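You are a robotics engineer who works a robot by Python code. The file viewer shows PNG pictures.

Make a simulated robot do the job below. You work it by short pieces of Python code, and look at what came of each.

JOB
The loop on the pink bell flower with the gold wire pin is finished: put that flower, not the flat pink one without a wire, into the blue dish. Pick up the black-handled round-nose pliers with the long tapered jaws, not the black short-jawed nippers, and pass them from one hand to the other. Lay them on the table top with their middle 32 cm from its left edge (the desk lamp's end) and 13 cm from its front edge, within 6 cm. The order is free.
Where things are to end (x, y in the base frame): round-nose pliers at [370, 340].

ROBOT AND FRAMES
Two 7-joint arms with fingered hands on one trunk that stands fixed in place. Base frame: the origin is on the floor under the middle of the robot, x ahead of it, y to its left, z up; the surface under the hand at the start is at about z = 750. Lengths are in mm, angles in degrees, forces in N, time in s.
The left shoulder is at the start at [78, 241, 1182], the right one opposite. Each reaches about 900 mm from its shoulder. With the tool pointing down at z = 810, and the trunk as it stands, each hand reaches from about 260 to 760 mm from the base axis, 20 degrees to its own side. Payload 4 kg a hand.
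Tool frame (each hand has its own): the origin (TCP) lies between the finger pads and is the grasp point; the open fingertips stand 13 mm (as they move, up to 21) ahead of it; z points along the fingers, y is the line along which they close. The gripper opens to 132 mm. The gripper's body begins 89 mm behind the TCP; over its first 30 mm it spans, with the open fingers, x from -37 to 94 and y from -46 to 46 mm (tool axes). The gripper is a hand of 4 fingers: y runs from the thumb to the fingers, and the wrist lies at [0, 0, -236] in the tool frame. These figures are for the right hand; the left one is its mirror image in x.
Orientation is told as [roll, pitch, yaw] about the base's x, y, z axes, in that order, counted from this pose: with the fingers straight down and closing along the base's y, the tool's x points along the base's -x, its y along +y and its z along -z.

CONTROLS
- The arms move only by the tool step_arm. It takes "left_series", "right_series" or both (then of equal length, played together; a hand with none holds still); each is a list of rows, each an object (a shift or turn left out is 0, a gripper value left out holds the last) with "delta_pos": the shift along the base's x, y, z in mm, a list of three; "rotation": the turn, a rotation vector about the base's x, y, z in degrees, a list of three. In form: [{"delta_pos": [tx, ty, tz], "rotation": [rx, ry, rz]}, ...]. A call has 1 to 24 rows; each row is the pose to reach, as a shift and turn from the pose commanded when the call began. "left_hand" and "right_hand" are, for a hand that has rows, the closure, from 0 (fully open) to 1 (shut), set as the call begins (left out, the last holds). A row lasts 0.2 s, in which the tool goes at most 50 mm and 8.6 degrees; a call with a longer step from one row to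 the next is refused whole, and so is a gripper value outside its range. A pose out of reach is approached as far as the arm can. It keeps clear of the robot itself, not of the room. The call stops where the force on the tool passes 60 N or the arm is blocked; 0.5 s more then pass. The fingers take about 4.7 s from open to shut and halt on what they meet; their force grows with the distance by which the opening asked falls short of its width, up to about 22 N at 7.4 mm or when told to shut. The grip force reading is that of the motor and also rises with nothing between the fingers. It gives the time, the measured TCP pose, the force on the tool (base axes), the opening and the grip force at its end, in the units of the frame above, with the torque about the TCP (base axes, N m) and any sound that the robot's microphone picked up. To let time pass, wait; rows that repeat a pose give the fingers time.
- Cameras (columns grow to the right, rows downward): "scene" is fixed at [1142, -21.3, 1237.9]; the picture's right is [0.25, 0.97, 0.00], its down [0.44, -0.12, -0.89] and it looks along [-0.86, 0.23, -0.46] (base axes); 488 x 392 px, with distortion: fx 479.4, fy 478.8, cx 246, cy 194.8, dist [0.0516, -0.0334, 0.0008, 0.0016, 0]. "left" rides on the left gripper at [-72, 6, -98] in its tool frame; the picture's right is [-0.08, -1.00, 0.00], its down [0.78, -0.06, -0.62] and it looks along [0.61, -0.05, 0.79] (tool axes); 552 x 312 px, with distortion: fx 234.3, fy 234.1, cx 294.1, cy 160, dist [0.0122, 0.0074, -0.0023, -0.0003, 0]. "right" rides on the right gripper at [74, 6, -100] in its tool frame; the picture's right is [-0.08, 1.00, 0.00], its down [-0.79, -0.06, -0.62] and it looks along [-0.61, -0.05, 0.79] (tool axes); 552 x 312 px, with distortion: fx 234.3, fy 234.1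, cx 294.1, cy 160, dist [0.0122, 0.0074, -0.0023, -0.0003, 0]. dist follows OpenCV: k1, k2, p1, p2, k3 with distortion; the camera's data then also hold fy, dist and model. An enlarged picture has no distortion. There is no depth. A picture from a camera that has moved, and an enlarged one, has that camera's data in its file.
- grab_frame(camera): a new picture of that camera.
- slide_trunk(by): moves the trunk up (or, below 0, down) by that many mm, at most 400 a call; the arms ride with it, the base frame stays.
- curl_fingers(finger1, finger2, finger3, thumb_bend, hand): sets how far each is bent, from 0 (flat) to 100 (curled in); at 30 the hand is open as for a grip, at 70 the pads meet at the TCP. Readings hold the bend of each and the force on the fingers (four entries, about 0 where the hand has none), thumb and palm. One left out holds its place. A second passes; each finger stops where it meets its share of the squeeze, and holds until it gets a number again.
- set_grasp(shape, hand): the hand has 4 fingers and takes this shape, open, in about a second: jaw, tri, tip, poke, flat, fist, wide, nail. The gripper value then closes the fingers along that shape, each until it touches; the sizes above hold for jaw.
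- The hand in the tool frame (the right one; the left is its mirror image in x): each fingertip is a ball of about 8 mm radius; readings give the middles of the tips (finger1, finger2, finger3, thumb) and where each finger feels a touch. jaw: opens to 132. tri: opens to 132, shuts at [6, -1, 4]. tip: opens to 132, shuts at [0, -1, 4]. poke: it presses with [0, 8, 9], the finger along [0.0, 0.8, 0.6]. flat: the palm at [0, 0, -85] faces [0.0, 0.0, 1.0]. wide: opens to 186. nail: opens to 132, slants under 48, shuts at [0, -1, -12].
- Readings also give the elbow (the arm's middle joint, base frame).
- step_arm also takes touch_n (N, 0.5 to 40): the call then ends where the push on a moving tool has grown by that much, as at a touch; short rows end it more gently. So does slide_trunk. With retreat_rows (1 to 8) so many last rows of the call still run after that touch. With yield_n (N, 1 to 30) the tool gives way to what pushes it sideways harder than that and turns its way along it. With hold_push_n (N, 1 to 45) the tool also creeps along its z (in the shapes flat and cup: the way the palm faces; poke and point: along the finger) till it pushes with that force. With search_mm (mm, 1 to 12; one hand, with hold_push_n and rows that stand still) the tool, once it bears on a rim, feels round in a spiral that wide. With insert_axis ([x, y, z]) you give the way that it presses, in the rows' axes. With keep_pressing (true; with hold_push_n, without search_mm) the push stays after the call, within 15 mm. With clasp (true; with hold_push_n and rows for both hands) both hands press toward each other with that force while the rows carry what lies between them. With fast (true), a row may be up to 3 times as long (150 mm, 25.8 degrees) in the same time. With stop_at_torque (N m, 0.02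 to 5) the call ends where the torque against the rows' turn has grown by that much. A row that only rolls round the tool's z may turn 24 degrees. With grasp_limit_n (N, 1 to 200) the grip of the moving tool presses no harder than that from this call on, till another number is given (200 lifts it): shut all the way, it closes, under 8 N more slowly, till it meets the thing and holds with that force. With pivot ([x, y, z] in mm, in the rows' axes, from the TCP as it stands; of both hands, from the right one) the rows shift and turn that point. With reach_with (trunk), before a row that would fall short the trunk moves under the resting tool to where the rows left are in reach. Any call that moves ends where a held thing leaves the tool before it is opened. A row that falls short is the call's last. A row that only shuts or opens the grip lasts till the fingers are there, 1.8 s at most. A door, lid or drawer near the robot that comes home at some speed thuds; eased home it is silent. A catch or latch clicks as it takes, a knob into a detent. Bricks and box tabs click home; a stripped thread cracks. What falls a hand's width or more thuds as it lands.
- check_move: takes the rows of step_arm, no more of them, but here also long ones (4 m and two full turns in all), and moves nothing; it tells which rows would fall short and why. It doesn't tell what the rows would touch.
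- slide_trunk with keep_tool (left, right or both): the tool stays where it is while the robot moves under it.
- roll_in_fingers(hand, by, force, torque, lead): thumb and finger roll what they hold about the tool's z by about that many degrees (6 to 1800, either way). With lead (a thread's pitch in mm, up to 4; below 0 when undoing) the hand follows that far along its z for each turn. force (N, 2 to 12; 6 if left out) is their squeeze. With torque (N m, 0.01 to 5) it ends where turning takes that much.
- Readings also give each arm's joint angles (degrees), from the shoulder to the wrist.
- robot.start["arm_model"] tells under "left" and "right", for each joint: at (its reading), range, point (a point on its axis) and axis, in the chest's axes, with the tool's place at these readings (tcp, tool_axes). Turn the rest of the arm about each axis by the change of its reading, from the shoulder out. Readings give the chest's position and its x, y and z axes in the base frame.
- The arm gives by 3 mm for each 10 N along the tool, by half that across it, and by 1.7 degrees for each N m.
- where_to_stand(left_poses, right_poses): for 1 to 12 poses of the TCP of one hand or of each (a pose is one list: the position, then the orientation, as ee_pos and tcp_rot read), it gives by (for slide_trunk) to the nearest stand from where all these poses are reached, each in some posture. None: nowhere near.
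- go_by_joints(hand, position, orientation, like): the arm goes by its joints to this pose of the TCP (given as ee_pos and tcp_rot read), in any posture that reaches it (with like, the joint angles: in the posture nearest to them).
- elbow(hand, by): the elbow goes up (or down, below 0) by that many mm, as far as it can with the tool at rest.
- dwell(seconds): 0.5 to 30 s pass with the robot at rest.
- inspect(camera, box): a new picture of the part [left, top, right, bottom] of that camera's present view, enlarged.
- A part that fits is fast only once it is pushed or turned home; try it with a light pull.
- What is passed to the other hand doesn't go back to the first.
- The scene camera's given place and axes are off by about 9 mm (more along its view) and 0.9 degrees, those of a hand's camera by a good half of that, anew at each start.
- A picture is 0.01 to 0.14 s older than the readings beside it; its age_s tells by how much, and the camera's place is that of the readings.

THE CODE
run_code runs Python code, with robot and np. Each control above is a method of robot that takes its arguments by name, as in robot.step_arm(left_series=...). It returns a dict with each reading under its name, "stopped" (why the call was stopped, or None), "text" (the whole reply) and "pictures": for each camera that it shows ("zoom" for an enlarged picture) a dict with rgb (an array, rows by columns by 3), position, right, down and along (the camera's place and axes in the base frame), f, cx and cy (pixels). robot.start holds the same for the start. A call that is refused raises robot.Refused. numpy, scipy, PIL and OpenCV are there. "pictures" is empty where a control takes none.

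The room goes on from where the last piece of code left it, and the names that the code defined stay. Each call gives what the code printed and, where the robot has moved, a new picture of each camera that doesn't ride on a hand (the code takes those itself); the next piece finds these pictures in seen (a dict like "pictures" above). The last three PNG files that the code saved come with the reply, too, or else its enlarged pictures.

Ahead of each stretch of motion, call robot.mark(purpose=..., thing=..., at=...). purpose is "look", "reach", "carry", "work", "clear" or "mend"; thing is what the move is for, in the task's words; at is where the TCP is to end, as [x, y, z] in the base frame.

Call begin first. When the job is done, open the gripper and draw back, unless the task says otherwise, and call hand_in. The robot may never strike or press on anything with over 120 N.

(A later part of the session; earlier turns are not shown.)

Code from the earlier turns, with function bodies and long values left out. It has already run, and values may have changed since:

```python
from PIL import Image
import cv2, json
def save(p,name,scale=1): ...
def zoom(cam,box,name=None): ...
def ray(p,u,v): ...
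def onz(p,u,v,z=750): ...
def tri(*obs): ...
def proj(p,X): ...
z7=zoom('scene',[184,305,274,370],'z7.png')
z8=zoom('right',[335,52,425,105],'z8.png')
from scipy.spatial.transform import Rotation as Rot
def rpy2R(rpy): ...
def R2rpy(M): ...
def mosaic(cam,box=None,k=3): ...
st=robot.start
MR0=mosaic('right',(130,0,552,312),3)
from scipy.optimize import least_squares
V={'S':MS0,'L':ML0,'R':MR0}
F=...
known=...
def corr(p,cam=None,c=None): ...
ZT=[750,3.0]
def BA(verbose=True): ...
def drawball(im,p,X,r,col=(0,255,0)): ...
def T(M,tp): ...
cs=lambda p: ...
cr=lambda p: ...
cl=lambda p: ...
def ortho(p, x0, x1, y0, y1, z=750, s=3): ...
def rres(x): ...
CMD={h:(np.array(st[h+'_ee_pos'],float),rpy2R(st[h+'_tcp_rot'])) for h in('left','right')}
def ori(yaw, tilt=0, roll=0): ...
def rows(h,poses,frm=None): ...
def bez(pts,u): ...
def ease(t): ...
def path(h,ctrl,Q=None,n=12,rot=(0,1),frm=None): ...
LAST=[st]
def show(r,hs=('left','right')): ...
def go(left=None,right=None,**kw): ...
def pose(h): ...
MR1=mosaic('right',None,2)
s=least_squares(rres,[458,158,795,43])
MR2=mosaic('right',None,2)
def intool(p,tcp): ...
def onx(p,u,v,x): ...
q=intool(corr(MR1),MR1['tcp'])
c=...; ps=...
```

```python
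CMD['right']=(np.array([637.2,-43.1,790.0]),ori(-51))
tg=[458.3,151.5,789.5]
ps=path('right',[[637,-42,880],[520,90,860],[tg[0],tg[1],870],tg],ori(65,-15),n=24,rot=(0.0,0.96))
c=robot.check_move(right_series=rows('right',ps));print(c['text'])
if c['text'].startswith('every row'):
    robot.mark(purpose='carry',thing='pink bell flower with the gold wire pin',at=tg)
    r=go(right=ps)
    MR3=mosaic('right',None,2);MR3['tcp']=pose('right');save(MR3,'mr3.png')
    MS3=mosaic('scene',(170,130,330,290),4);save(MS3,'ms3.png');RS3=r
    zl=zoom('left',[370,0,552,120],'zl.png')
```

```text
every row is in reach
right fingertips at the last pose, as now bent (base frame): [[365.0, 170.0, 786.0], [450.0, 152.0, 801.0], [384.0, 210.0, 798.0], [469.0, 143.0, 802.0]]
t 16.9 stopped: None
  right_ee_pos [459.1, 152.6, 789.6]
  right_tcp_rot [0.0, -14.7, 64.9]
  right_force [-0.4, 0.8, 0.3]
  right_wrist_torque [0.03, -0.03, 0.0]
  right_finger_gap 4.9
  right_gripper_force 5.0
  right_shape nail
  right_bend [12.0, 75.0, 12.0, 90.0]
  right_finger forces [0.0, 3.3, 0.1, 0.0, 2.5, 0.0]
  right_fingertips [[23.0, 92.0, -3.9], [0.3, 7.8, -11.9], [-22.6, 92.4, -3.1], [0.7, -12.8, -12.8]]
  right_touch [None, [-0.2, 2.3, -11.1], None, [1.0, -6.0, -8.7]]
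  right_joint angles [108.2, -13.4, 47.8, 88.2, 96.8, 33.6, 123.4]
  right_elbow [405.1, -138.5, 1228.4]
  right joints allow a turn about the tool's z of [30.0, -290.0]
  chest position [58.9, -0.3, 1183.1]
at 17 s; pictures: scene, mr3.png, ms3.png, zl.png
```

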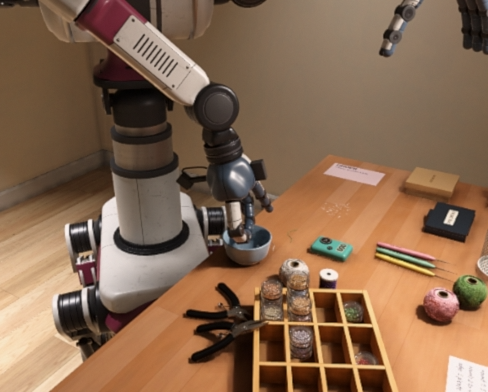

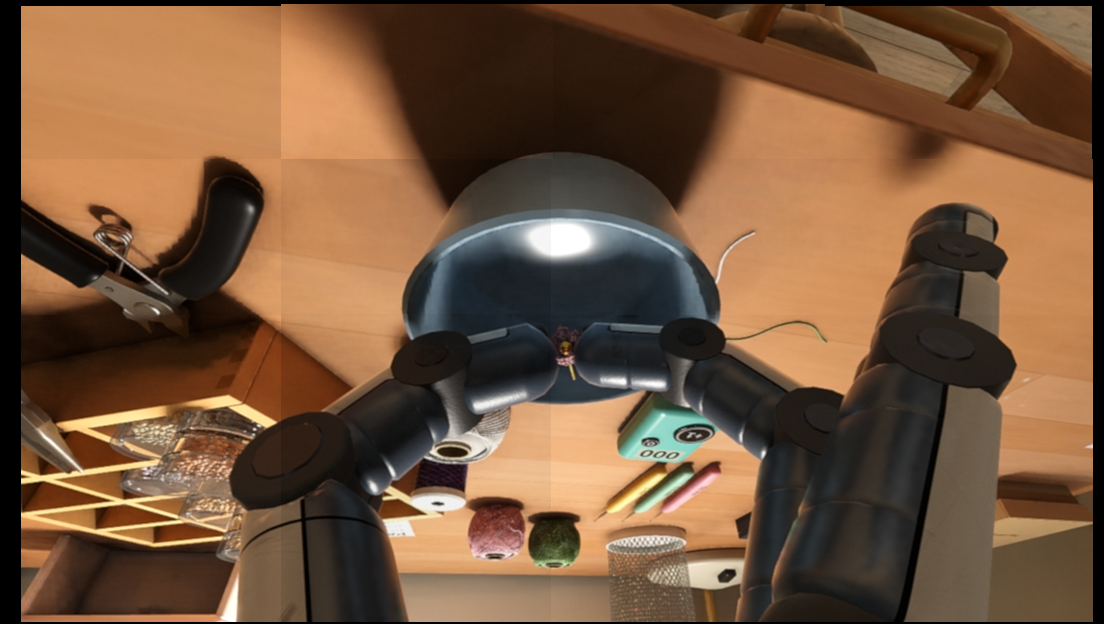

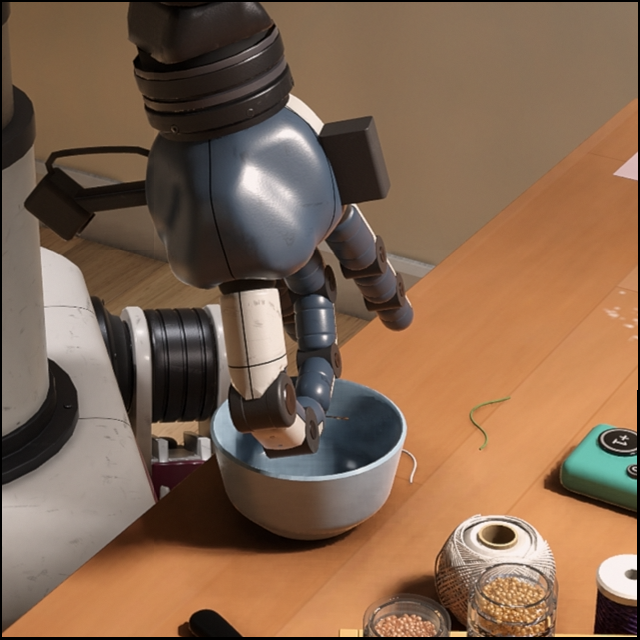

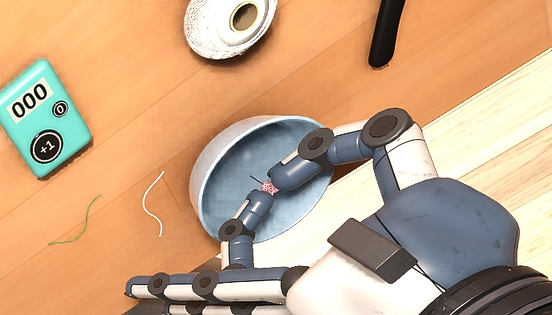

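```python
robot.mark(purpose='clear',thing='pink bell flower with the gold wire pin',at=tg)
r=go(right=[CMD['right']],right_hand=0.84)
zl=zoom('left',[410,35,502,100],'zl.png')
za=zoom('right',[190,70,370,210],'za.png')
```

```text
t 18.4 stopped: None
  right_ee_pos [459.0, 152.7, 789.7]
  right_tcp_rot [0.0, -14.8, 64.9]
  right_force [-0.1, -0.4, -0.1]
  right_mean force [0.11, -0.29, 0.08]
  right_wrist_torque [-0.03, 0.01, 0.0]
  right_finger_gap 20.7
  right_gripper_force 0.1
  right_shape nail
  right_bend [4.0, 70.0, 4.0, 53.0]
  right_finger forces [0.2, 0.1, 0.0, 0.0, 0.0, 0.0]
  right_fingertips [[23.2, 99.5, -9.6], [0.4, 18.6, -11.3], [-23.1, 100.2, -10.4], [0.4, -19.4, -13.4]]
  right_joint angles [108.2, -13.4, 47.7, 88.2, 96.8, 33.6, 123.5]
  right_elbow [405.1, -138.5, 1228.4]
  right joints allow a turn about the tool's z of [30.0, -290.0]
  chest position [58.8, -0.3, 1183.1]
at 18 s; pictures: scene, zl.png, za.png
```

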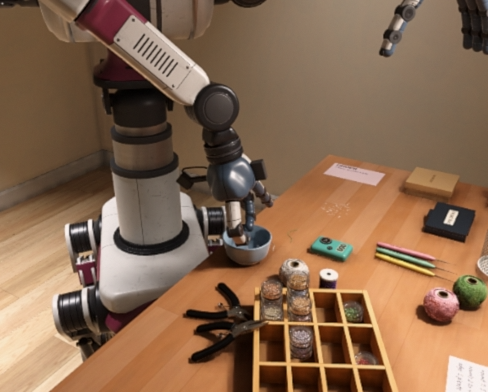

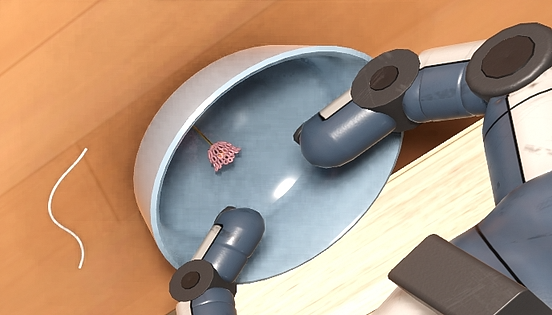

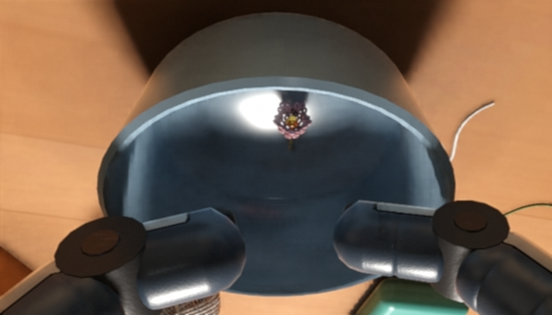

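```python
V['R3']=MR3
F['b1'][1]['R3']=(694,434);F['b0'][1]['R3']=(651,442);F['core'][1]['R3']=(452,451);F['spool'][1]['R3']=(438,502);F['npiv'][1]['R3']=(143,310);F['g1'][1]['R3']=(826,341)
P=BA()
pv=tri((cs(z7),315,138),(cr(z8),345,229))
tA=tri((cs(z7),459,116),(cr(z8),484,285));tB=tri((cs(z7),457,100),(cr(z8),496,261))
hA=tri((cs(z7),58,305),(cr(z8),70,237));hB=tri((cs(z7),84,152),(cr(z8),134,44))
print(pv,tA,tB,hA,hB)
a=(tA[0]+tB[0]-hA[0]-hB[0])/2;a/=np.linalg.norm(a);b=hB[0]-hA[0];b-=a*(a@b);b/=np.linalg.norm(b);n=np.cross(a,b)
hm=(hA[0]+hB[0])/2;O=hm+a*((pv[0]-hm)@a);print(O,a,b,n,(pv[0]-O)@np.array([a,b,n]).T,np.degrees(np.arcsin(a[2])),np.degrees(np.arctan2(a[1],a[0])))
def plane(p,O,a,b,ar=(-90,50),br=(-70,50),s=6,grid=True):
    A,B=np.meshgrid(np.arange(ar[0],ar[1],1/s),np.arange(br[1],br[0],-1/s))
    D=O+A[...,None]*a+B[...,None]*b-p['position']
    w=D@p['along'];u=p['cx']+p['f']*(D@p['right'])/w;v=p['cy']+p['f']*(D@p['down'])/w
    im=cv2.remap(p['rgb'].astype('uint8'),u.astype('f'),v.astype('f'),cv2.INTER_LINEAR)
    im=(255*(im/255.)**0.6).astype('uint8')
    if grid:
        g=im.copy()
        for x in range(ar[0],ar[1],10):
            c=int((x-ar[0])*s);cv2.line(g,(c,0),(c,g.shape[0]),(255,255,255),1);cv2.putText(g,str(x),(c+2,12),0,.45,(0,255,0),1)
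        for y in range(br[0],br[1],10):
            c=int((br[1]-y)*s);cv2.line(g,(0,c),(g.shape[1],c),(255,255,255),1);cv2.putText(g,str(y),(2,c-2),0,.45,(0,255,0),1)
        im=cv2.addWeighted(im,.5,g,.5,0)
    return im
Image.fromarray(plane(corr(MR0),O,a,b,br=(-50,70))).save('p1.png')
Image.fromarray(plane(cs(z7),O,a,b,br=(-50,70))).save('p2.png')
Image.fromarray(ortho(corr(MR0),520,720,-20,160,754,5)).save('o2.png')
```

```text
corner [ 52.3 471.9 749.7] [('S', [-0.5, -0.4]), ('L', [-0.5, -0.6])]
c1 [109.6 462.2 750. ] [('S', [-0.6, 0.3]), ('L', [-0.7, -0.2])]
c2 [198.9 552.8 750.1] [('S', [0.4, 1.2]), ('L', [0.2, 0.8])]
c3 [252.9 500.5 750. ] [('S', [-0.3, -0.3]), ('L', [-0.3, -0.3])]
c4 [162.1 410.9 750. ] [('S', [0.0, -0.4]), ('L', [0.1, -0.2])]
g1 [392.6 263.8 750.1] [('S', [-0.2, -0.0]), ('L', [0.2, -0.2]), ('R3', [0.3, 0.5])]
g2 [432.3 234.7 750.1] [('S', [0.3, -0.5]), ('L', [0.4, -0.0])]
b1 [466.  289.9 766.9] [('S', [-0.2, 0.3]), ('L', [0.1, -0.4]), ('R3', [0.6, 0.3])]
b0 [489.8 287.7 766.6] [('S', [-0.2, 0.5]), ('L', [-0.1, 0.2]), ('R3', [0.0, 0.4])]
core [548.8 202.2 787.5] [('S', [0.1, 1.0]), ('L', [0.1, 0.6]), ('R3', [-0.1, 0.6])]
ink [445.9 555.  766.6] [('S', [0.0, 0.0]), ('L', [0.0, 0.0])]
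h1 [307.7 537.8 780.6] [('S', [0.8, 0.3]), ('L', [0.6, 0.5])]
h3 [241.1 601.8 779.6] [('S', [-0.3, -0.1]), ('L', [-0.2, -0.2])]
spool [592.7 241.  791.9] [('S', [-0.0, 1.0]), ('R', [0.4, -0.6]), ('R3', [-0.7, 0.4])]
t1 [586.8 127.7 783.5] [('S', [-0.4, 0.2]), ('R', [0.3, 0.0])]
t2 [630.8 284.7 782.4] [('S', [-1.0, 1.1]), ('R', [0.9, 0.3])]
npiv [604.4  98.6 757.8] [('S', [-1.1, -1.2]), ('R', [-2.3, 1.5]), ('R3', [1.9, 0.5])]
piv [662.8  90.8 782.2] [('S', [1.1, -0.5]), ('R', [-1.3, -0.1])]
pin [647.6 -53.8 750.2] [('S', [0.2, 0.3]), ('R', [0.2, -3.5]), ('R1', [0.8, 1.7])]
plank [553.6 -14.2 749.8] [('S', [0.6, 0.8]), ('R', [-0.4, -0.4])]
pat [742.  350.4 749.8] [('S', [-0.0, -1.3]), ('R', [-0.2, 1.1])]
x3 [690.5 222.3 783.3] [('S', [-0.0, 0.0]), ('R', [0.1, 0.0])]
mw [745.5 -92.1 758.3] [('R', [-0.7, -0.9]), ('R1', [0.9, 0.3])]
mb [ 836.5 -146.4  755.1] [('R', [-0.7, -0.7]), ('R1', [0.8, 0.2])]
mfw [ 810.1 -102.8  755. ] [('R', [-0.2, -0.2]), ('R1', [0.2, 0.0])]
r1 [ 777.  -125.8  752.4] [('R', [-0.1, -0.1]), ('R1', [0.1, 0.0])]
r2 [ 792.9 -144.6  753.7] [('R', [0.3, 0.4]), ('R1', [-0.4, -0.1])]
known S [-2.87  5.49]
known S [2.7  3.33]
known S [ 1.19 -0.08]
known S [ 0.66 -2.47]
known S [ 3.38 -1.82]
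known R [-1.23 -3.8 ]
known R [-1.3  -4.54]
known R [-0.8  -4.91]
known R [-1.71 -8.33]
known L [-1.41  1.93]
known L [-1.03 -0.21]
known L [-0.94 -0.06]
known L [ 1.23 -3.79]
known R1 [-1.73  0.76]
known R1 [-2.32 -0.46]
known S1 [-3.5  -6.19]
known S1 [4.86 1.75]
known S1 [-1.27 -3.9 ]
known S1 [-0.5  -4.49]
{'scene': array([-1.65,  7.06,  8.7 ,  0.2 , -0.76, -0.32]), 'left': array([ -3.02,  -2.93, -14.55,   0.13,  -0.25,   0.36]), 'right': array([ 3.56, -5.65, -5.45,  0.44,  0.49,  0.24])} zt 749.7035585263905 cost 53.505578453880744 
sd [1.74 1.15 0.94 0.09 0.14 0.07 0.73 0.57 0.69 0.12 0.14 0.1  0.39 0.49
 0.46 0.11 0.1  0.09 0.36]
(array([662.9,  89.8, 784. ]), [0.1, 0.1]) (array([675.7, 122.7, 795.2]), [0.2, 0.2]) (array([669.6, 124.1, 794.8]), [0.4, 0.4]) (array([671.8,  24.9, 754.2]), [0.9, 0.9]) (array([621.7,  38.7, 754.4]), [0.4, 0.4])
[663.52  91.11 780.65] [0.25 0.88 0.39] [-0.96  0.27  0.01] [-0.1  -0.38  0.92] [0.   0.26 3.64] 23.149633826961136 74.21169170125118
at 18 s; pictures: p1.png, p2.png, o2.png
```

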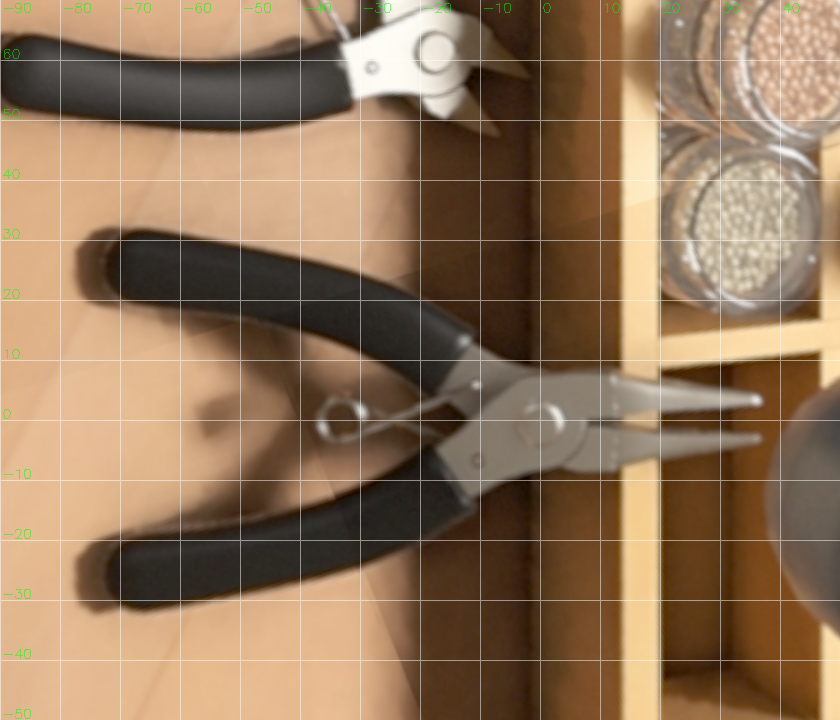

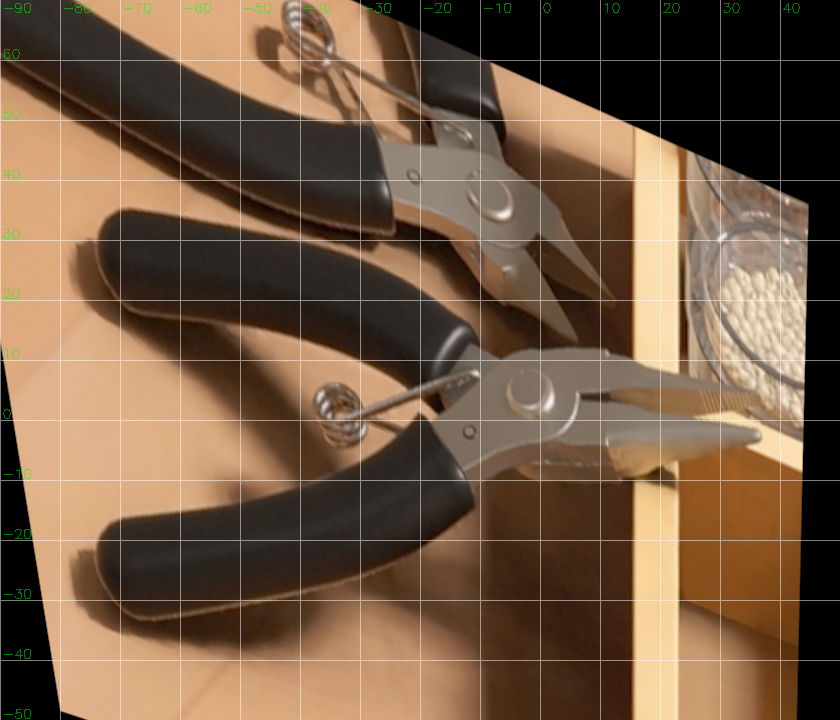

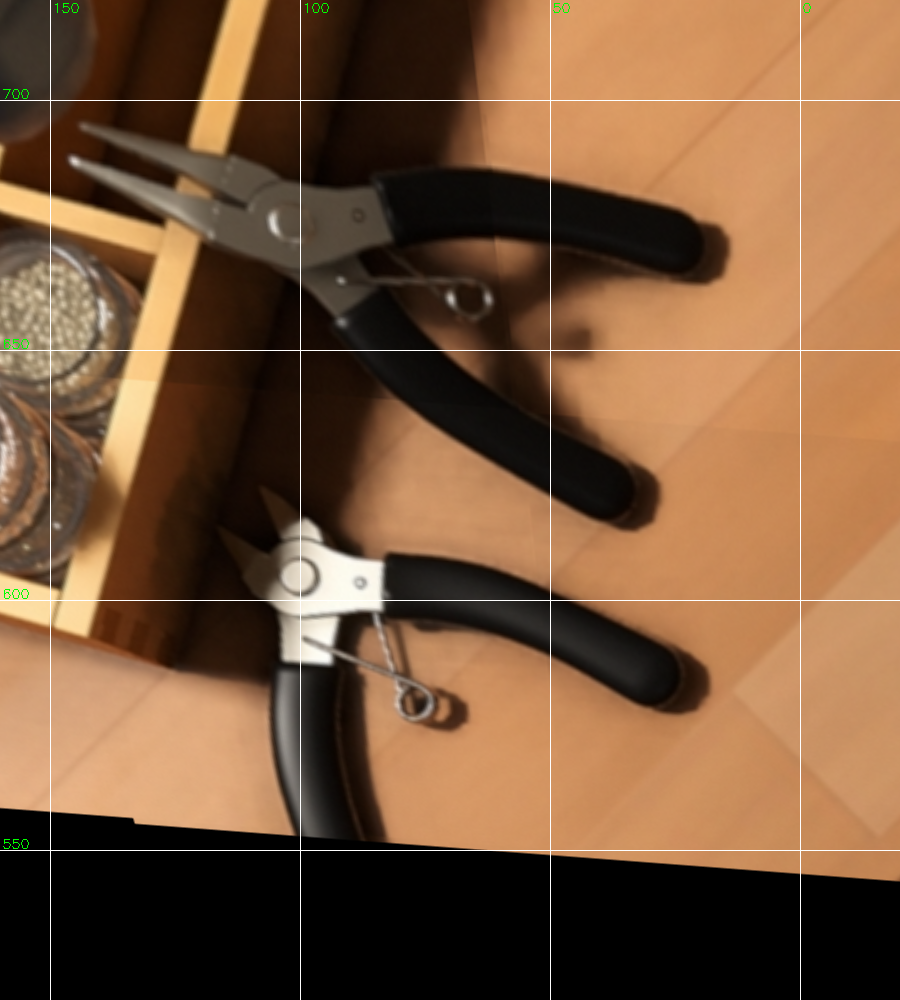

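```python
def fr(x,z):
    z=np.array(z,float);z/=np.linalg.norm(z);x=np.array(x,float);x-=z*(x@z);x/=np.linalg.norm(x);return np.array([x,np.cross(z,x),z]).T
AM=st['arm_model']
def fk(h,q,rd=None):
    rd=rd or LAST[0];m=AM[h];Rm=np.eye(3);t=np.zeros(3);pts=[]
    for i in range(7):
        p=np.array(m['point'][i]);ax=np.array(m['axis'][i]);ax=ax/np.linalg.norm(ax)
        pts.append(Rm@p+t)
        Ri=Rot.from_rotvec(ax*(q[i]-m['at'][i]),degrees=True).as_matrix()
        t=Rm@(p-Ri@p)+t;Rm=Rm@Ri
    C=np.array(rd['chest axes']).T;c=np.array(rd['chest position'])
    return c+C@(Rm@np.array(m['tcp'])+t),C@Rm@np.array(m['tool_axes']).T,[c+C@p for p in pts]
def ik(h,p,Q,q0):
    rg=np.array(AM[h]['range']);q0=np.clip(q0,rg[:,0]+.01,rg[:,1]-.01)
    def f(q):
        pp,QQ,_=fk(h,q);return np.concatenate([pp-p,5*Rot.from_matrix(QQ@Q.T).as_rotvec(degrees=True),0.02*(q-q0)])
    s=least_squares(f,q0,bounds=(rg[:,0],rg[:,1]));return s.x,np.abs(s.fun[:6]).max()
print(fk('right',LAST[0]['right_joint angles'])[0])
Qg=ori(74.2,-22);G=O-42*a-Qg[:,2]*8
for th in (0,30,60,90):
  for H in ([500,110,950],):
    H=np.array(H,float);d=np.array([np.cos(np.radians(th)),0,np.sin(np.radians(th))])
    QR=fr(-d,[0,1,0]);QL=fr(-d,[0,-1,0])
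    HL=H+44*d+[0,14,0]
    rs=[([480,135,840],ori(68,-17)),(G-45*Qg[:,2],Qg),(G,Qg),(G+[0,-10,60],Qg),(H,QR),(H,QR),(H+[0,-120,0],QR),(H+[0,-120,0],QR)]
    ls=[CMD['left']]*4+[(HL+[0,60,0],QL),(HL,QL),(HL,QL),([380,330,765],ori(-th))]
    c=robot.check_move(right_series=rows('right',rs),left_series=rows('left',ls));print(th,H,c['text'].split('\n')[0],'rot',Rot.from_matrix(QR@Qg.T).magnitude()*57.3)
    for h,pp in(('right',rs),('left',ls)):
        q=np.array(LAST[0][h+'_joint angles']);prev=CMD[h]
        for i,(p,Q) in enumerate(pp):
            if h=='left' and i<4:continue
            for pi,Qi in path(h,[p],Q,n=5,frm=prev):q,e=ik(h,pi,Qi,q)
            prev=(np.array(p,float),Q)
            if i in(2,5,7):print('   ',h,i,q.round(0),round(e,1),fk(h,q)[2][3].round(0))
```

```text
[459.33 151.14 789.71]
0 [500. 110. 950.] every row is in reach rot 101.16727667253794
    right 2 [ 89.   3.  63.  53. 114.  45.  57.] 0.0 [ 418. -233. 1124.]
    right 5 [ 61.  31.  99.  94. 163.  28.  74.] 0.0 [ 334. -392. 1006.]
    right 7 [ 57.  46. 105.  98. 164.  40.  74.] 0.0 [ 284. -468. 1022.]
    left 5 [108.  33.  21.  84.  54. -76.  29.] 0.0 [ 373.  418. 1212.]
    left 7 [127.  21.  -4. 125.  48.   9.  22.] 0.0 [ 370.  365. 1318.]
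30 [500. 110. 950.] every row is in reach rot 82.89761851823968
    right 2 [ 89.   3.  63.  53. 114.  45.  57.] 0.0 [ 418. -233. 1124.]
    right 5 [ 57.  30. 105.  94. 154.  29.  52.] 0.0 [ 324. -389.  990.]
    right 7 [ 53.  45. 110.  98. 158.  41.  48.] 0.0 [ 276. -465. 1009.]
    left 5 [110.  38.  27.  88.  48. -71.   2.] 0.0 [ 355.  444. 1218.]
    left 7 [127.  19.  -6. 125.  38.   7.   3.] 0.0 [ 373.  355. 1319.]
60 [500. 110. 950.] every row is in reach rot 71.20909456964516
    right 2 [ 89.   3.  63.  53. 114.  45.  57.] 0.0 [ 418. -233. 1124.]
    right 5 [ 53.  29. 110.  94. 145.  31.  28.] 0.0 [ 314. -384.  974.]
    right 7 [ 48.  44. 117.  98. 151.  43.  24.] 0.0 [ 267. -459.  991.]
    left 5 [110.  45.  32.  93.  41. -65. -24.] 0.0 [ 332.  472. 1217.]
    left 7 [126.  18.  -6. 124.  29.   7. -17.] 0.0 [ 376.  347. 1319.]
90 [500. 110. 950.] every row is in reach rot 69.6010400486436
    right 2 [ 89.   3.  63.  53. 114.  45.  57.] 0.0 [ 418. -233. 1124.]
    right 5 [ 49.  28. 115.  94. 137.  34.   3.] 0.0 [ 305. -377.  959.]
    right 7 [ 44.  42. 124.  98. 144.  45.  -2.] 0.0 [ 258. -452.  975.]
    left 5 [113.  47.  29.  99.  42. -64. -57.] 0.0 [ 321.  481. 1228.]
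    left 7 [126.  18.  -6. 124.  31.   7. -50.] 0.0 [ 375.  349. 1319.]
at 18 s; pictures: scene
```

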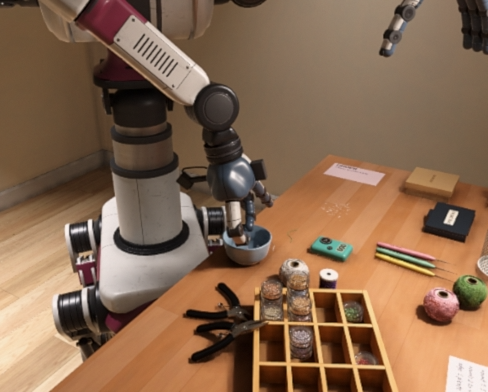

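```python
CMD['right']=(np.array([458.8,152.2,789.6]),CMD['right'][1])
robot.mark(purpose='clear',thing='blue dish',at=[480,135,838])
r=go(right=path('right',[[460,150,825],[480,135,838]],ori(67,-16),n=5))
robot.mark(purpose='reach',thing='round-nose pliers',at=G.round(0).tolist())
r=robot.set_grasp(shape='tip',hand='right');show(r,['right'])
pre=G-32*Qg[:,2];print(G,pre)
ps=path('right',[[560,75,850],pre-40*Qg[:,2],pre],Qg,n=13,rot=(0,0.85))
c=robot.check_move(right_series=rows('right',ps));print(c['text'])
if c['text'].startswith('every row'):
    r=go(right=ps,right_hand=0.523)
    MR4=mosaic('right',None,2);MR4['tcp']=pose('right');save(MR4,'mr4.png')
    MS4=mosaic('scene',(110,230,310,390),5);save(MS4,'ms4.png');RS4=r
```

```text
t 19.9 stopped: None
  right_ee_pos [478.9, 134.8, 837.3]
  right_tcp_rot [0.1, -16.1, 66.8]
  right_force [-0.5, -0.8, 0.1]
  right_wrist_torque [-0.02, 0.03, 0.0]
  right_finger_gap 20.7
  right_gripper_force 0.0
  right_shape nail
  right_bend [2.0, 70.0, 2.0, 53.0]
  right_finger forces [0.0, 0.1, 0.0, 0.0, 0.1, 0.0]
  right_fingertips [[23.6, 102.2, -12.0], [0.4, 18.6, -11.3], [-22.6, 101.3, -12.0], [0.4, -19.4, -13.4]]
  right_joint angles [112.3, -6.9, 51.8, 91.7, 100.5, 36.1, 115.7]
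  right_elbow [403.5, -177.4, 1257.0]
  right joints allow a turn about the tool's z of [60.0, -280.0]
  chest position [58.8, -0.3, 1183.1]
t 20.8 stopped: None
  right_ee_pos [479.0, 134.7, 837.3]
  right_tcp_rot [0.1, -16.1, 66.8]
  right_force [0.2, 0.8, -0.6]
  right_wrist_torque [-0.01, 0.03, -0.03]
  right_finger_gap 131.7
  right_gripper_force 0.1
  right_shape tip
  right_bend [2.0, 31.0, 2.0, 32.0]
  right_finger forces [0.0, 0.0, 0.1, 0.0, 0.0, 0.1]
  right_fingertips [[23.6, 102.2, -12.0], [-0.5, 72.7, 5.5], [-22.6, 101.3, -12.0], [-0.1, -72.7, 4.4]]
  right_joint angles [112.3, -6.9, 51.8, 91.7, 100.5, 36.1, 115.7]
  right_elbow [403.5, -177.4, 1257.0]
  chest position [58.8, -0.3, 1183.1]
[652.2   51.07 771.56] [648.93  39.53 801.23]
every row is in reach
right fingertips at the last pose, as now bent (base frame): [[543.0, 42.0, 804.0], [579.0, 61.0, 795.0], [555.0, 83.0, 821.0], [719.0, 21.0, 796.0]]
t 23.8 stopped: None
  right_ee_pos [648.5, 39.3, 800.6]
  right_tcp_rot [0.2, -21.6, 74.0]
  right_force [0.2, -0.9, -0.5]
  right_wrist_torque [0.02, 0.03, -0.01]
  right_finger_gap 63.5
  right_gripper_force 0.1
  right_shape tip
  right_bend [2.0, 51.0, 2.0, 50.0]
  right_finger forces [0.0, 0.0, 0.0, 0.0, 0.0, 0.0]
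  right_fingertips [[22.3, 100.8, -10.4], [0.1, 39.0, 5.9], [-23.6, 100.7, -9.9], [-0.5, -42.2, 3.0]]
  right_joint angles [93.3, 6.5, 62.7, 59.9, 113.6, 45.2, 60.7]
  right_elbow [422.0, -251.3, 1147.3]
  right joints allow a turn about the tool's z of [130.0, -230.0]
  chest position [58.8, -0.3, 1183.1]
at 24 s; pictures: scene, mr4.png, ms4.png
```

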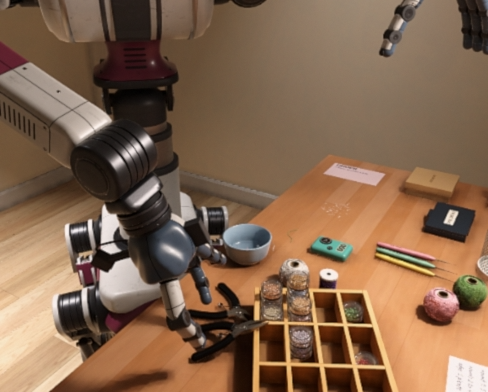

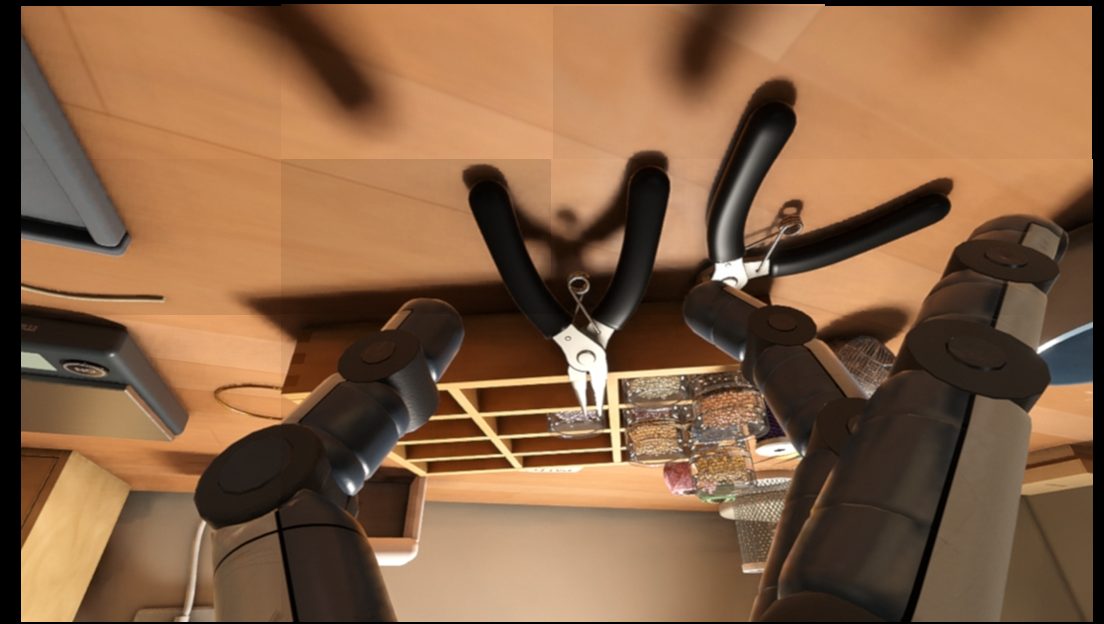

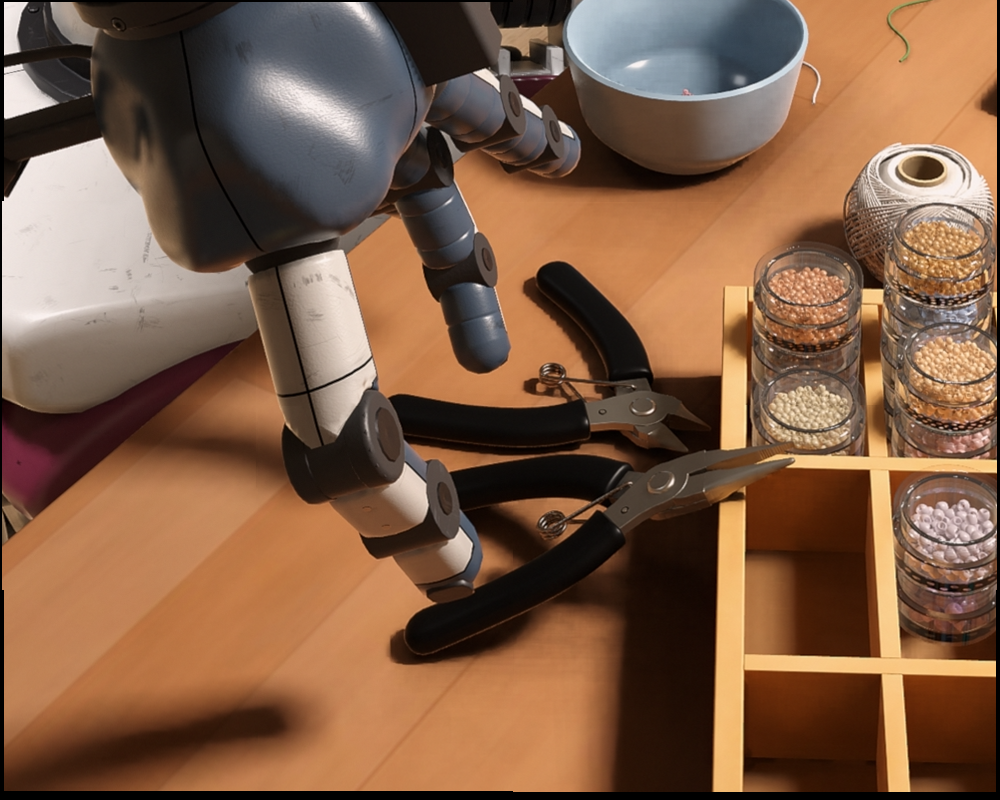

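```python
zb=zoom('right',[180,70,400,220],'zb.png')
V['R4']=MR4;V['S4']=MS4;V['Z7']=dict(z7,cam='scene');V['Z8']=dict(z8,cam='right')
F['piv']=(None,{'S4':(660,480),'Z8':(345,229),'R4':(585,359)})
F['tA']=(None,{'S4':(793,461),'Z8':(484,285),'R4':(584,417)})
F['tB']=(None,{'S4':(792,447),'Z8':(496,261),'R4':(599,415)})
F['spr']=(None,{'S4':(552,524),'Z8':(221,184),'R4':(579,284)})
F['hA']=(None,{'Z7':(58,305),'Z8':(70,237),'R4':(489,196)})
F['hB']=(None,{'Z7':(84,152),'Z8':(134,44),'R4':(651,183)})
known.append(('R4',(713,308),T(MR4,[0,39,5.9])));known.append(('R4',(431,329),T(MR4,[0,-42.2,3.0])));known.append(('S4',(481,344),T(MR4,[0,39,5.9])))
P=BA()
def plframe(P):
    a=(P['tA']+P['tB']-P['hA']-P['hB'])/2;a/=np.linalg.norm(a);b=P['hB']-P['hA'];b-=a*(a@b);b/=np.linalg.norm(b);n=np.cross(a,b)
    hm=(P['hA']+P['hB'])/2;O=hm+a*((P['piv']-hm)@a);return O,a,b,n
O,a,b,n=plframe(P);print(O,a,b,n)
MODEL={k:np.array([a,b,n])@(P[k]-O) for k in('piv','tA','tB','spr','hA','hB')};print(MODEL)
t,Q=MR4['tcp'];print('grip point in tool',Q.T@(O-42*a-t),Q.T@a,Q.T@b)
im=MR4['rgb'].copy()
for tp,rr in (([0,39,5.9],8.3),([0,-42.2,3],9.5),([23,100.8,-10.2],8.3)):drawball(im,corr(MR4),T(MR4,tp),rr)
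Image.fromarray(im).save('a.png')
Image.fromarray(plane(corr(MR4),O,a,b,br=(-50,70))).save('p1.png')
q=intool(corr(MR4),MR4['tcp']);print(onx(q,783,321,10),onx(q,378,350,11.5),onx(q,255,468,13))
print(robot.check_move(right_series=[{'delta_pos':[0,0,0]}])['text'])
print([ (CMD['right'][0]+CMD['right'][1]@np.array(t)).round(1) for t in LAST[0]['right_fingertips']])
```

```text
corner [ 52.6 471.6 749.9] [('S', [-0.5, -0.6]), ('L', [-0.5, -0.7])]
c1 [109.9 462.  750.2] [('S', [-0.7, 0.2]), ('L', [-0.7, -0.3])]
c2 [199.  552.5 750.2] [('S', [0.4, 1.1]), ('L', [0.3, 0.8])]
c3 [252.9 500.3 750.2] [('S', [-0.3, -0.3]), ('L', [-0.3, -0.3])]
c4 [162.3 410.8 750.2] [('S', [-0.0, -0.5]), ('L', [0.0, -0.3])]
g1 [392.5 263.7 750.2] [('S', [-0.5, 0.2]), ('L', [0.3, -0.1]), ('R3', [0.4, 1.3])]
g2 [432.2 234.7 750.3] [('S', [0.2, -0.3]), ('L', [0.2, -0.0])]
b1 [465.9 289.8 766.9] [('S', [-0.5, 0.9]), ('L', [0.0, -0.3]), ('R3', [0.8, 0.7])]
b0 [489.6 287.6 766.7] [('S', [-0.4, 1.1]), ('L', [-0.1, 0.3]), ('R3', [0.2, 0.8])]
core [548.7 202.  787.4] [('S', [-0.4, 2.0]), ('L', [0.1, 0.5]), ('R3', [0.4, 1.2])]
ink [445.9 554.6 767.1] [('S', [0.2, 0.0]), ('L', [0.1, 0.1])]
h1 [307.7 537.5 780.8] [('S', [0.9, 0.3]), ('L', [0.7, 0.6])]
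h3 [241.2 601.4 779.8] [('S', [-0.2, -0.1]), ('L', [-0.2, -0.2])]
spool [592.2 241.  792.1] [('S', [-0.2, 1.3]), ('R', [-0.1, -0.5]), ('R3', [0.1, 1.3])]
t1 [586.4 127.8 783.9] [('S', [-0.7, 0.4]), ('R', [0.6, 0.1])]
t2 [630.3 284.8 782.9] [('S', [-0.9, 1.0]), ('R', [0.8, 0.3])]
npiv [603.9  98.5 757.8] [('S', [-2.2, -0.5]), ('R', [-2.9, 0.9]), ('R3', [2.3, 1.4])]
piv [662.5  89.8 785.1] [('S4', [-1.1, 0.0]), ('Z8', [1.3, 1.0]), ('R4', [0.5, -1.1])]
pin [647.  -53.3 750.4] [('S', [-0.0, 0.5]), ('R', [0.5, -4.5]), ('R1', [0.8, 1.7])]
plank [553.5 -13.9 750. ] [('S', [0.2, 1.3]), ('R', [-0.1, -0.6])]
pat [741.2 350.8 750.1] [('S', [0.4, -1.1]), ('R', [-0.6, 0.3])]
x3 [690.  222.4 783.9] [('S', [-0.0, 0.0]), ('R', [0.0, 0.0])]
mw [745.4 -91.9 758.2] [('R', [-0.8, -1.2]), ('R1', [1.1, 0.3])]
mb [ 836.3 -146.   755.4] [('R', [-0.8, -0.9]), ('R1', [1.0, 0.2])]
mfw [ 810.  -102.4  755.2] [('R', [-0.3, -0.3]), ('R1', [0.4, 0.1])]
r1 [ 776.8 -125.4  752.5] [('R', [-0.2, -0.3]), ('R1', [0.3, 0.1])]
r2 [ 792.7 -144.2  753.9] [('R', [0.2, 0.2]), ('R1', [-0.2, -0.1])]
tA [675.4 122.8 796.1] [('S4', [0.2, -1.0]), ('Z8', [-0.0, 1.2]), ('R4', [0.5, -2.0])]
tB [669.2 124.5 795.5] [('S4', [0.7, -1.9]), ('Z8', [-0.3, 0.6]), ('R4', [-0.4, -2.3])]
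spr [654.4  62.  769. ] [('S4', [-0.8, -0.7]), ('Z8', [1.9, 0.6]), ('R4', [-0.6, -2.1])]
hA [671.2  25.4 754.6] [('Z7', [3.8, -1.2]), ('Z8', [-2.1, -0.8]), ('R4', [-1.7, -0.3])]
hB [621.3  39.  755.1] [('Z7', [1.1, -1.0]), ('Z8', [-0.6, -0.4]), ('R4', [-1.1, -0.5])]
known S [-4.89  6.28]
known S [1.88 4.23]
known S [ 2.08 -0.1 ]
known S [ 1.98 -2.5 ]
known S [ 4.78 -1.78]
known R [-0.26  0.21]
known R [-0.6  -1.35]
known R [-0.33 -2.4 ]
known R [-0.06 -5.19]
known L [-1.79  1.68]
known L [-1.32 -0.25]
known L [-1.18  0.04]
known L [ 1.97 -3.95]
known R1 [-0.57  3.07]
known R1 [-0.9   1.87]
known S1 [-5.08 -4.11]
known S1 [3.46 4.08]
known S1 [-2.41 -0.76]
known S1 [-1.38 -1.81]
known R4 [-4.76 -3.29]
known R4 [-3.7   0.12]
known S4 [2.79 6.83]
{'scene': array([-1.7 ,  6.04, 10.12,  0.14, -0.75, -0.35]), 'left': array([ -3.16,  -2.94, -14.36,   0.13,  -0.22,   0.38]), 'right': array([ 2.96, -6.51, -5.65,  0.33,  0.62,  0.26])} zt 749.8852284288113 cost 81.06964946198468 
sd [1.67 1.1  0.92 0.08 0.13 0.08 0.73 0.57 0.7  0.12 0.14 0.1  0.31 0.37
 0.44 0.08 0.09 0.09 0.33]
[663.1   91.35 781.34] [0.25 0.88 0.4 ] [-0.96  0.27  0.01] [-0.1  -0.38  0.92]
{'piv': array([-0.  ,  0.26,  4.12]), 'tA': array([36.72, -3.17,  0.31]), 'tB': array([36.42,  3.17, -0.31]), 'spr': array([-32.97,   0.33,   0.78]), 'hA': array([-66.76, -25.87,  -0.  ]), 'hB': array([-67.15,  25.87,  -0.  ])}
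grip point in tool [-1.19  0.12 39.07] [-1.    0.   -0.03] [ 0.    1.   -0.01]
[ 10.    51.19 -15.73] [ 11.5  -44.98 -18.75] [ 13.   -55.62 -51.58]
every row is in reach
right fingertips at the last pose, as now bent (base frame): [[544.0, 42.0, 802.0], [611.0, 51.0, 796.0], [556.0, 83.0, 819.0], [689.0, 29.0, 798.0]]
[array([545.3,  43.3, 802.5]), array([612. ,  52.2, 795.7]), array([557. ,  84.4, 819.2]), array([690. ,  29.6, 798.6])]
at 24 s; pictures: scene, zb.png, a.png, p1.png
```

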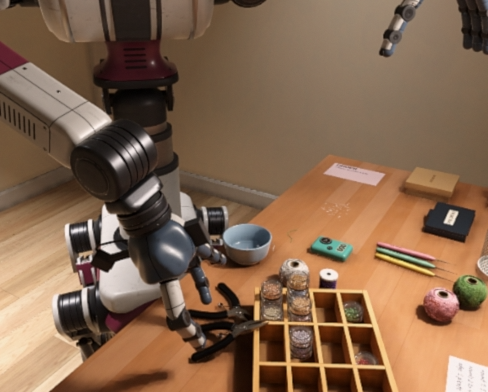

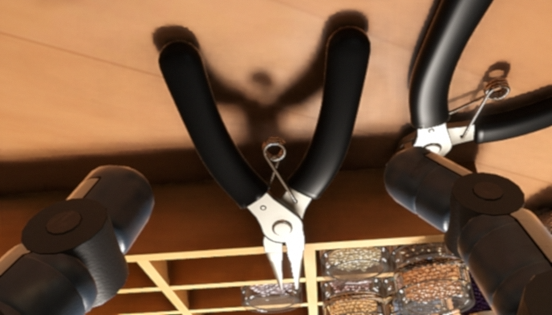

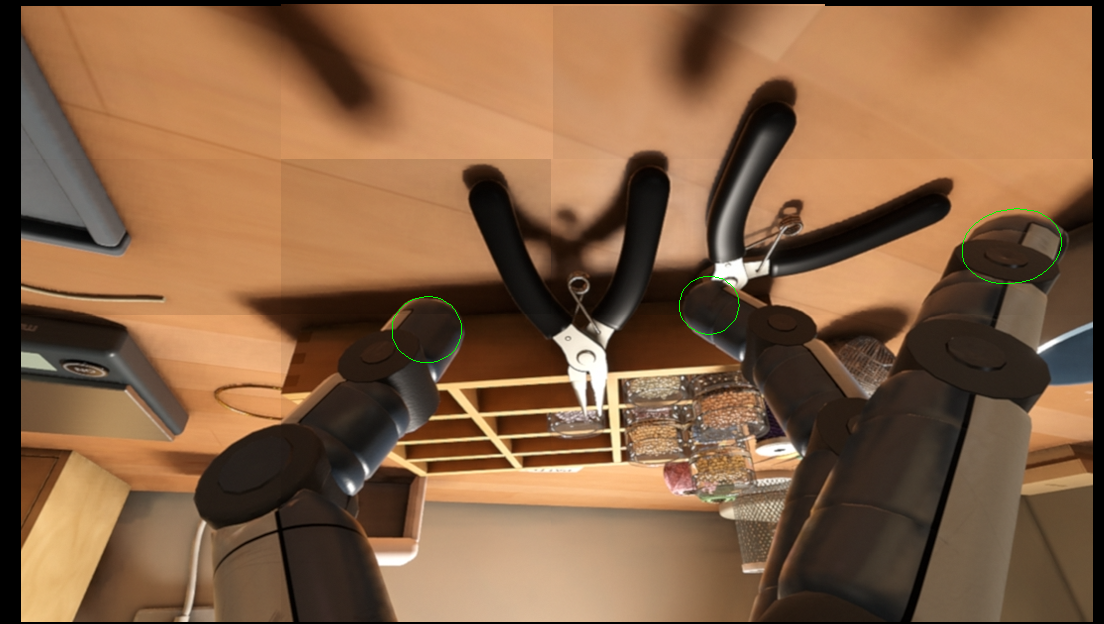

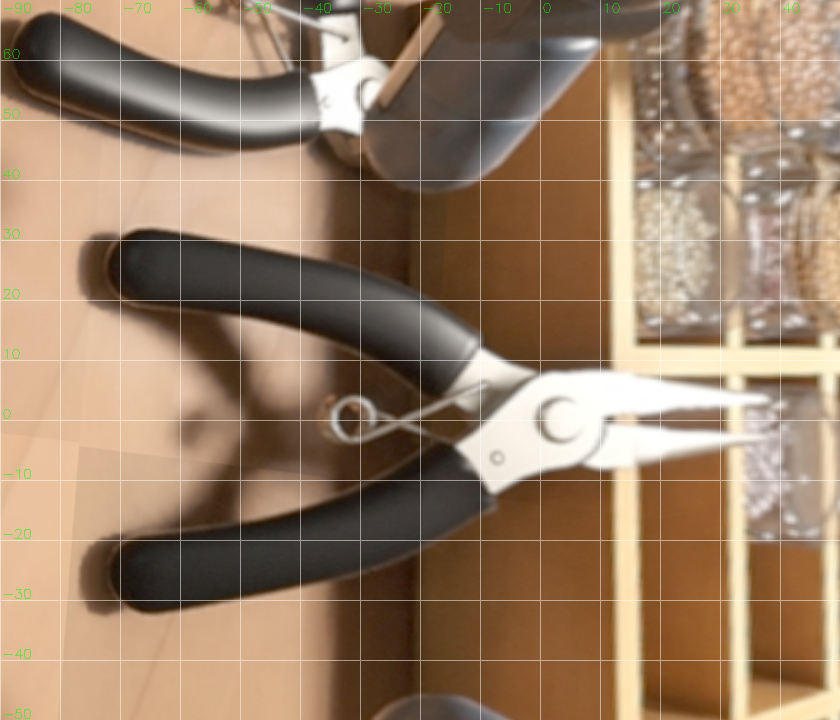

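```python
p,Q=CMD['right'];G=p+Q@[-0.5,0.8,35.8]
robot.mark(purpose='reach',thing='round-nose pliers',at=G.round(0).tolist())
r=go(right=path('right',[G],n=6))
za=zoom('right',[180,90,400,240],'za.png')
if not r['stopped'] and max(r['right_finger forces'])<0.6:
    r=go(right=[CMD['right']],right_hand=1.0,grasp_limit_n=18)
zb=zoom('right',[180,90,400,240],'zb.png')
MS5=mosaic('scene',(150,260,300,380),6);save(MS5,'ms5.png')
```

```text
t 25.3 stopped: None
  right_ee_pos [651.8, 52.6, 768.2]
  right_tcp_rot [0.1, -21.9, 74.1]
  right_force [1.0, 0.9, -0.6]
  right_wrist_torque [-0.01, 0.02, 0.01]
  right_finger_gap 63.5
  right_gripper_force 0.0
  right_shape tip
  right_bend [2.0, 51.0, 2.0, 50.0]
  right_finger forces [0.0, 0.0, 0.0, 0.1, 0.1, 0.0]
  right_fingertips [[22.3, 100.8, -10.4], [0.1, 39.0, 5.9], [-23.6, 100.7, -9.9], [-0.5, -42.2, 3.0]]
  right_joint angles [88.6, 2.5, 63.2, 52.4, 113.8, 44.8, 57.6]
  right_elbow [416.8, -229.9, 1121.1]
  right joints allow a turn about the tool's z of [130.0, -230.0]
  chest position [58.8, -0.3, 1183.1]
t 26.8 stopped: None
  right_ee_pos [651.8, 52.3, 768.0]
  right_tcp_rot [0.0, -21.6, 73.9]
  right_force [0.6, -0.6, 0.3]
  right_mean force [0.22, -0.23, -0.03]
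  right_wrist_torque [0.01, 0.0, 0.02]
  right_finger_gap 43.2
  right_gripper_force 18.2
  right_shape tip
  right_bend [15.0, 58.0, 15.0, 56.0]
  right_finger forces [0.1, 15.8, 0.0, 0.0, 15.8, 0.0]
  right_fingertips [[22.8, 88.7, -1.4], [0.7, 28.9, 4.8], [-23.3, 89.2, -1.5], [0.2, -31.2, 2.9]]
  right_touch [None, [1.0, 24.0, 3.6], None, [0.5, -24.7, 3.9]]
  right_joint angles [88.6, 2.6, 63.2, 52.5, 113.8, 44.7, 57.7]
  right_elbow [416.7, -229.6, 1120.5]
  right joints allow a turn about the tool's z of [130.0, -230.0]
  chest position [58.8, -0.3, 1183.1]
  heard thud
at 27 s; pictures: scene, za.png, zb.png, ms5.png
```

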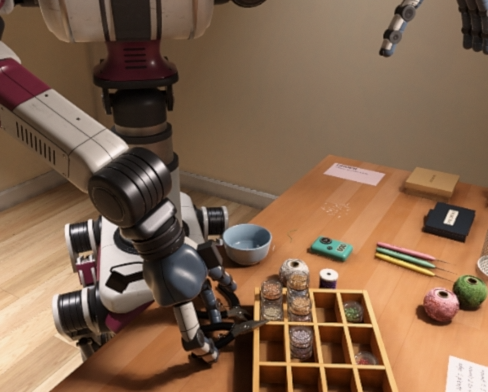

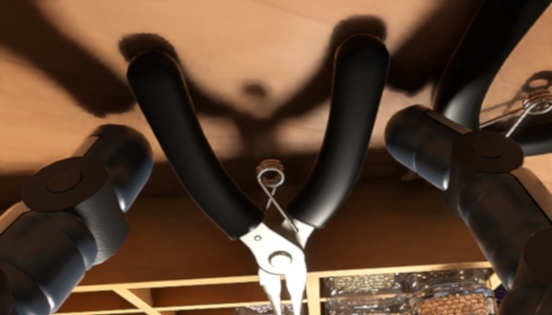

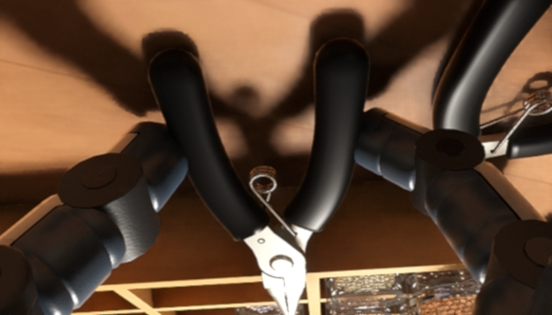

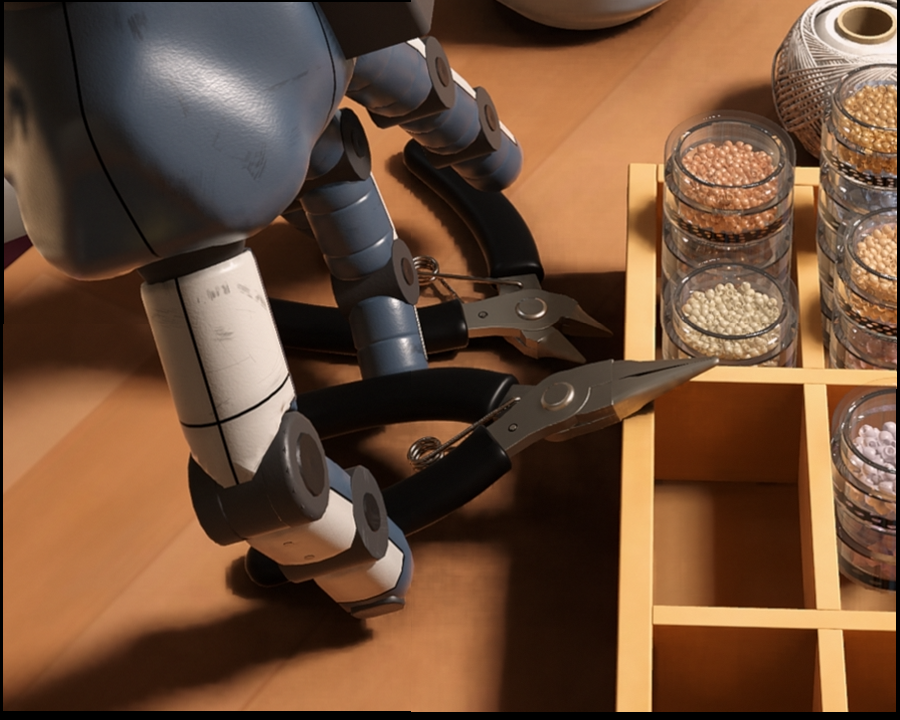

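```python
robot.mark(purpose='carry',thing='round-nose pliers',at=[510,110,950])
r=go(right=path('right',[G+[0,0,25],G+[-3,-3,48]],n=6))
zb=zoom('right',[180,90,400,240],'zb.png');zb['cam']='right';zb['tcp']=pose('right')
MS6=mosaic('scene',(150,230,300,380),6);save(MS6,'ms6.png')
```

```text
t 28.5 stopped: None
  right_ee_pos [647.9, 49.7, 816.0]
  right_tcp_rot [0.0, -21.6, 74.0]
  right_force [-1.0, -0.7, 0.2]
  right_wrist_torque [-0.02, 0.01, 0.02]
  right_finger_gap 3.0
  right_gripper_force 1.0
  right_shape tip
  right_bend [2.0, 70.0, 3.0, 68.0]
  right_finger forces [0.1, 0.7, 0.1, 0.0, 0.6, 0.0]
  right_fingertips [[22.7, 101.8, -11.0], [0.1, 8.4, 4.7], [-23.7, 101.2, -11.5], [-0.9, -13.2, 4.0]]
  right_touch [None, [-1.6, 3.1, 2.1], None, [-2.8, -5.4, 2.0]]
  right_joint angles [94.7, 5.6, 63.3, 60.3, 113.6, 46.3, 62.2]
  right_elbow [421.1, -248.0, 1157.3]
  right joints allow a turn about the tool's z of [130.0, -230.0]
  chest position [58.7, -0.3, 1183.1]
at 29 s; pictures: scene, zb.png, ms6.png
```

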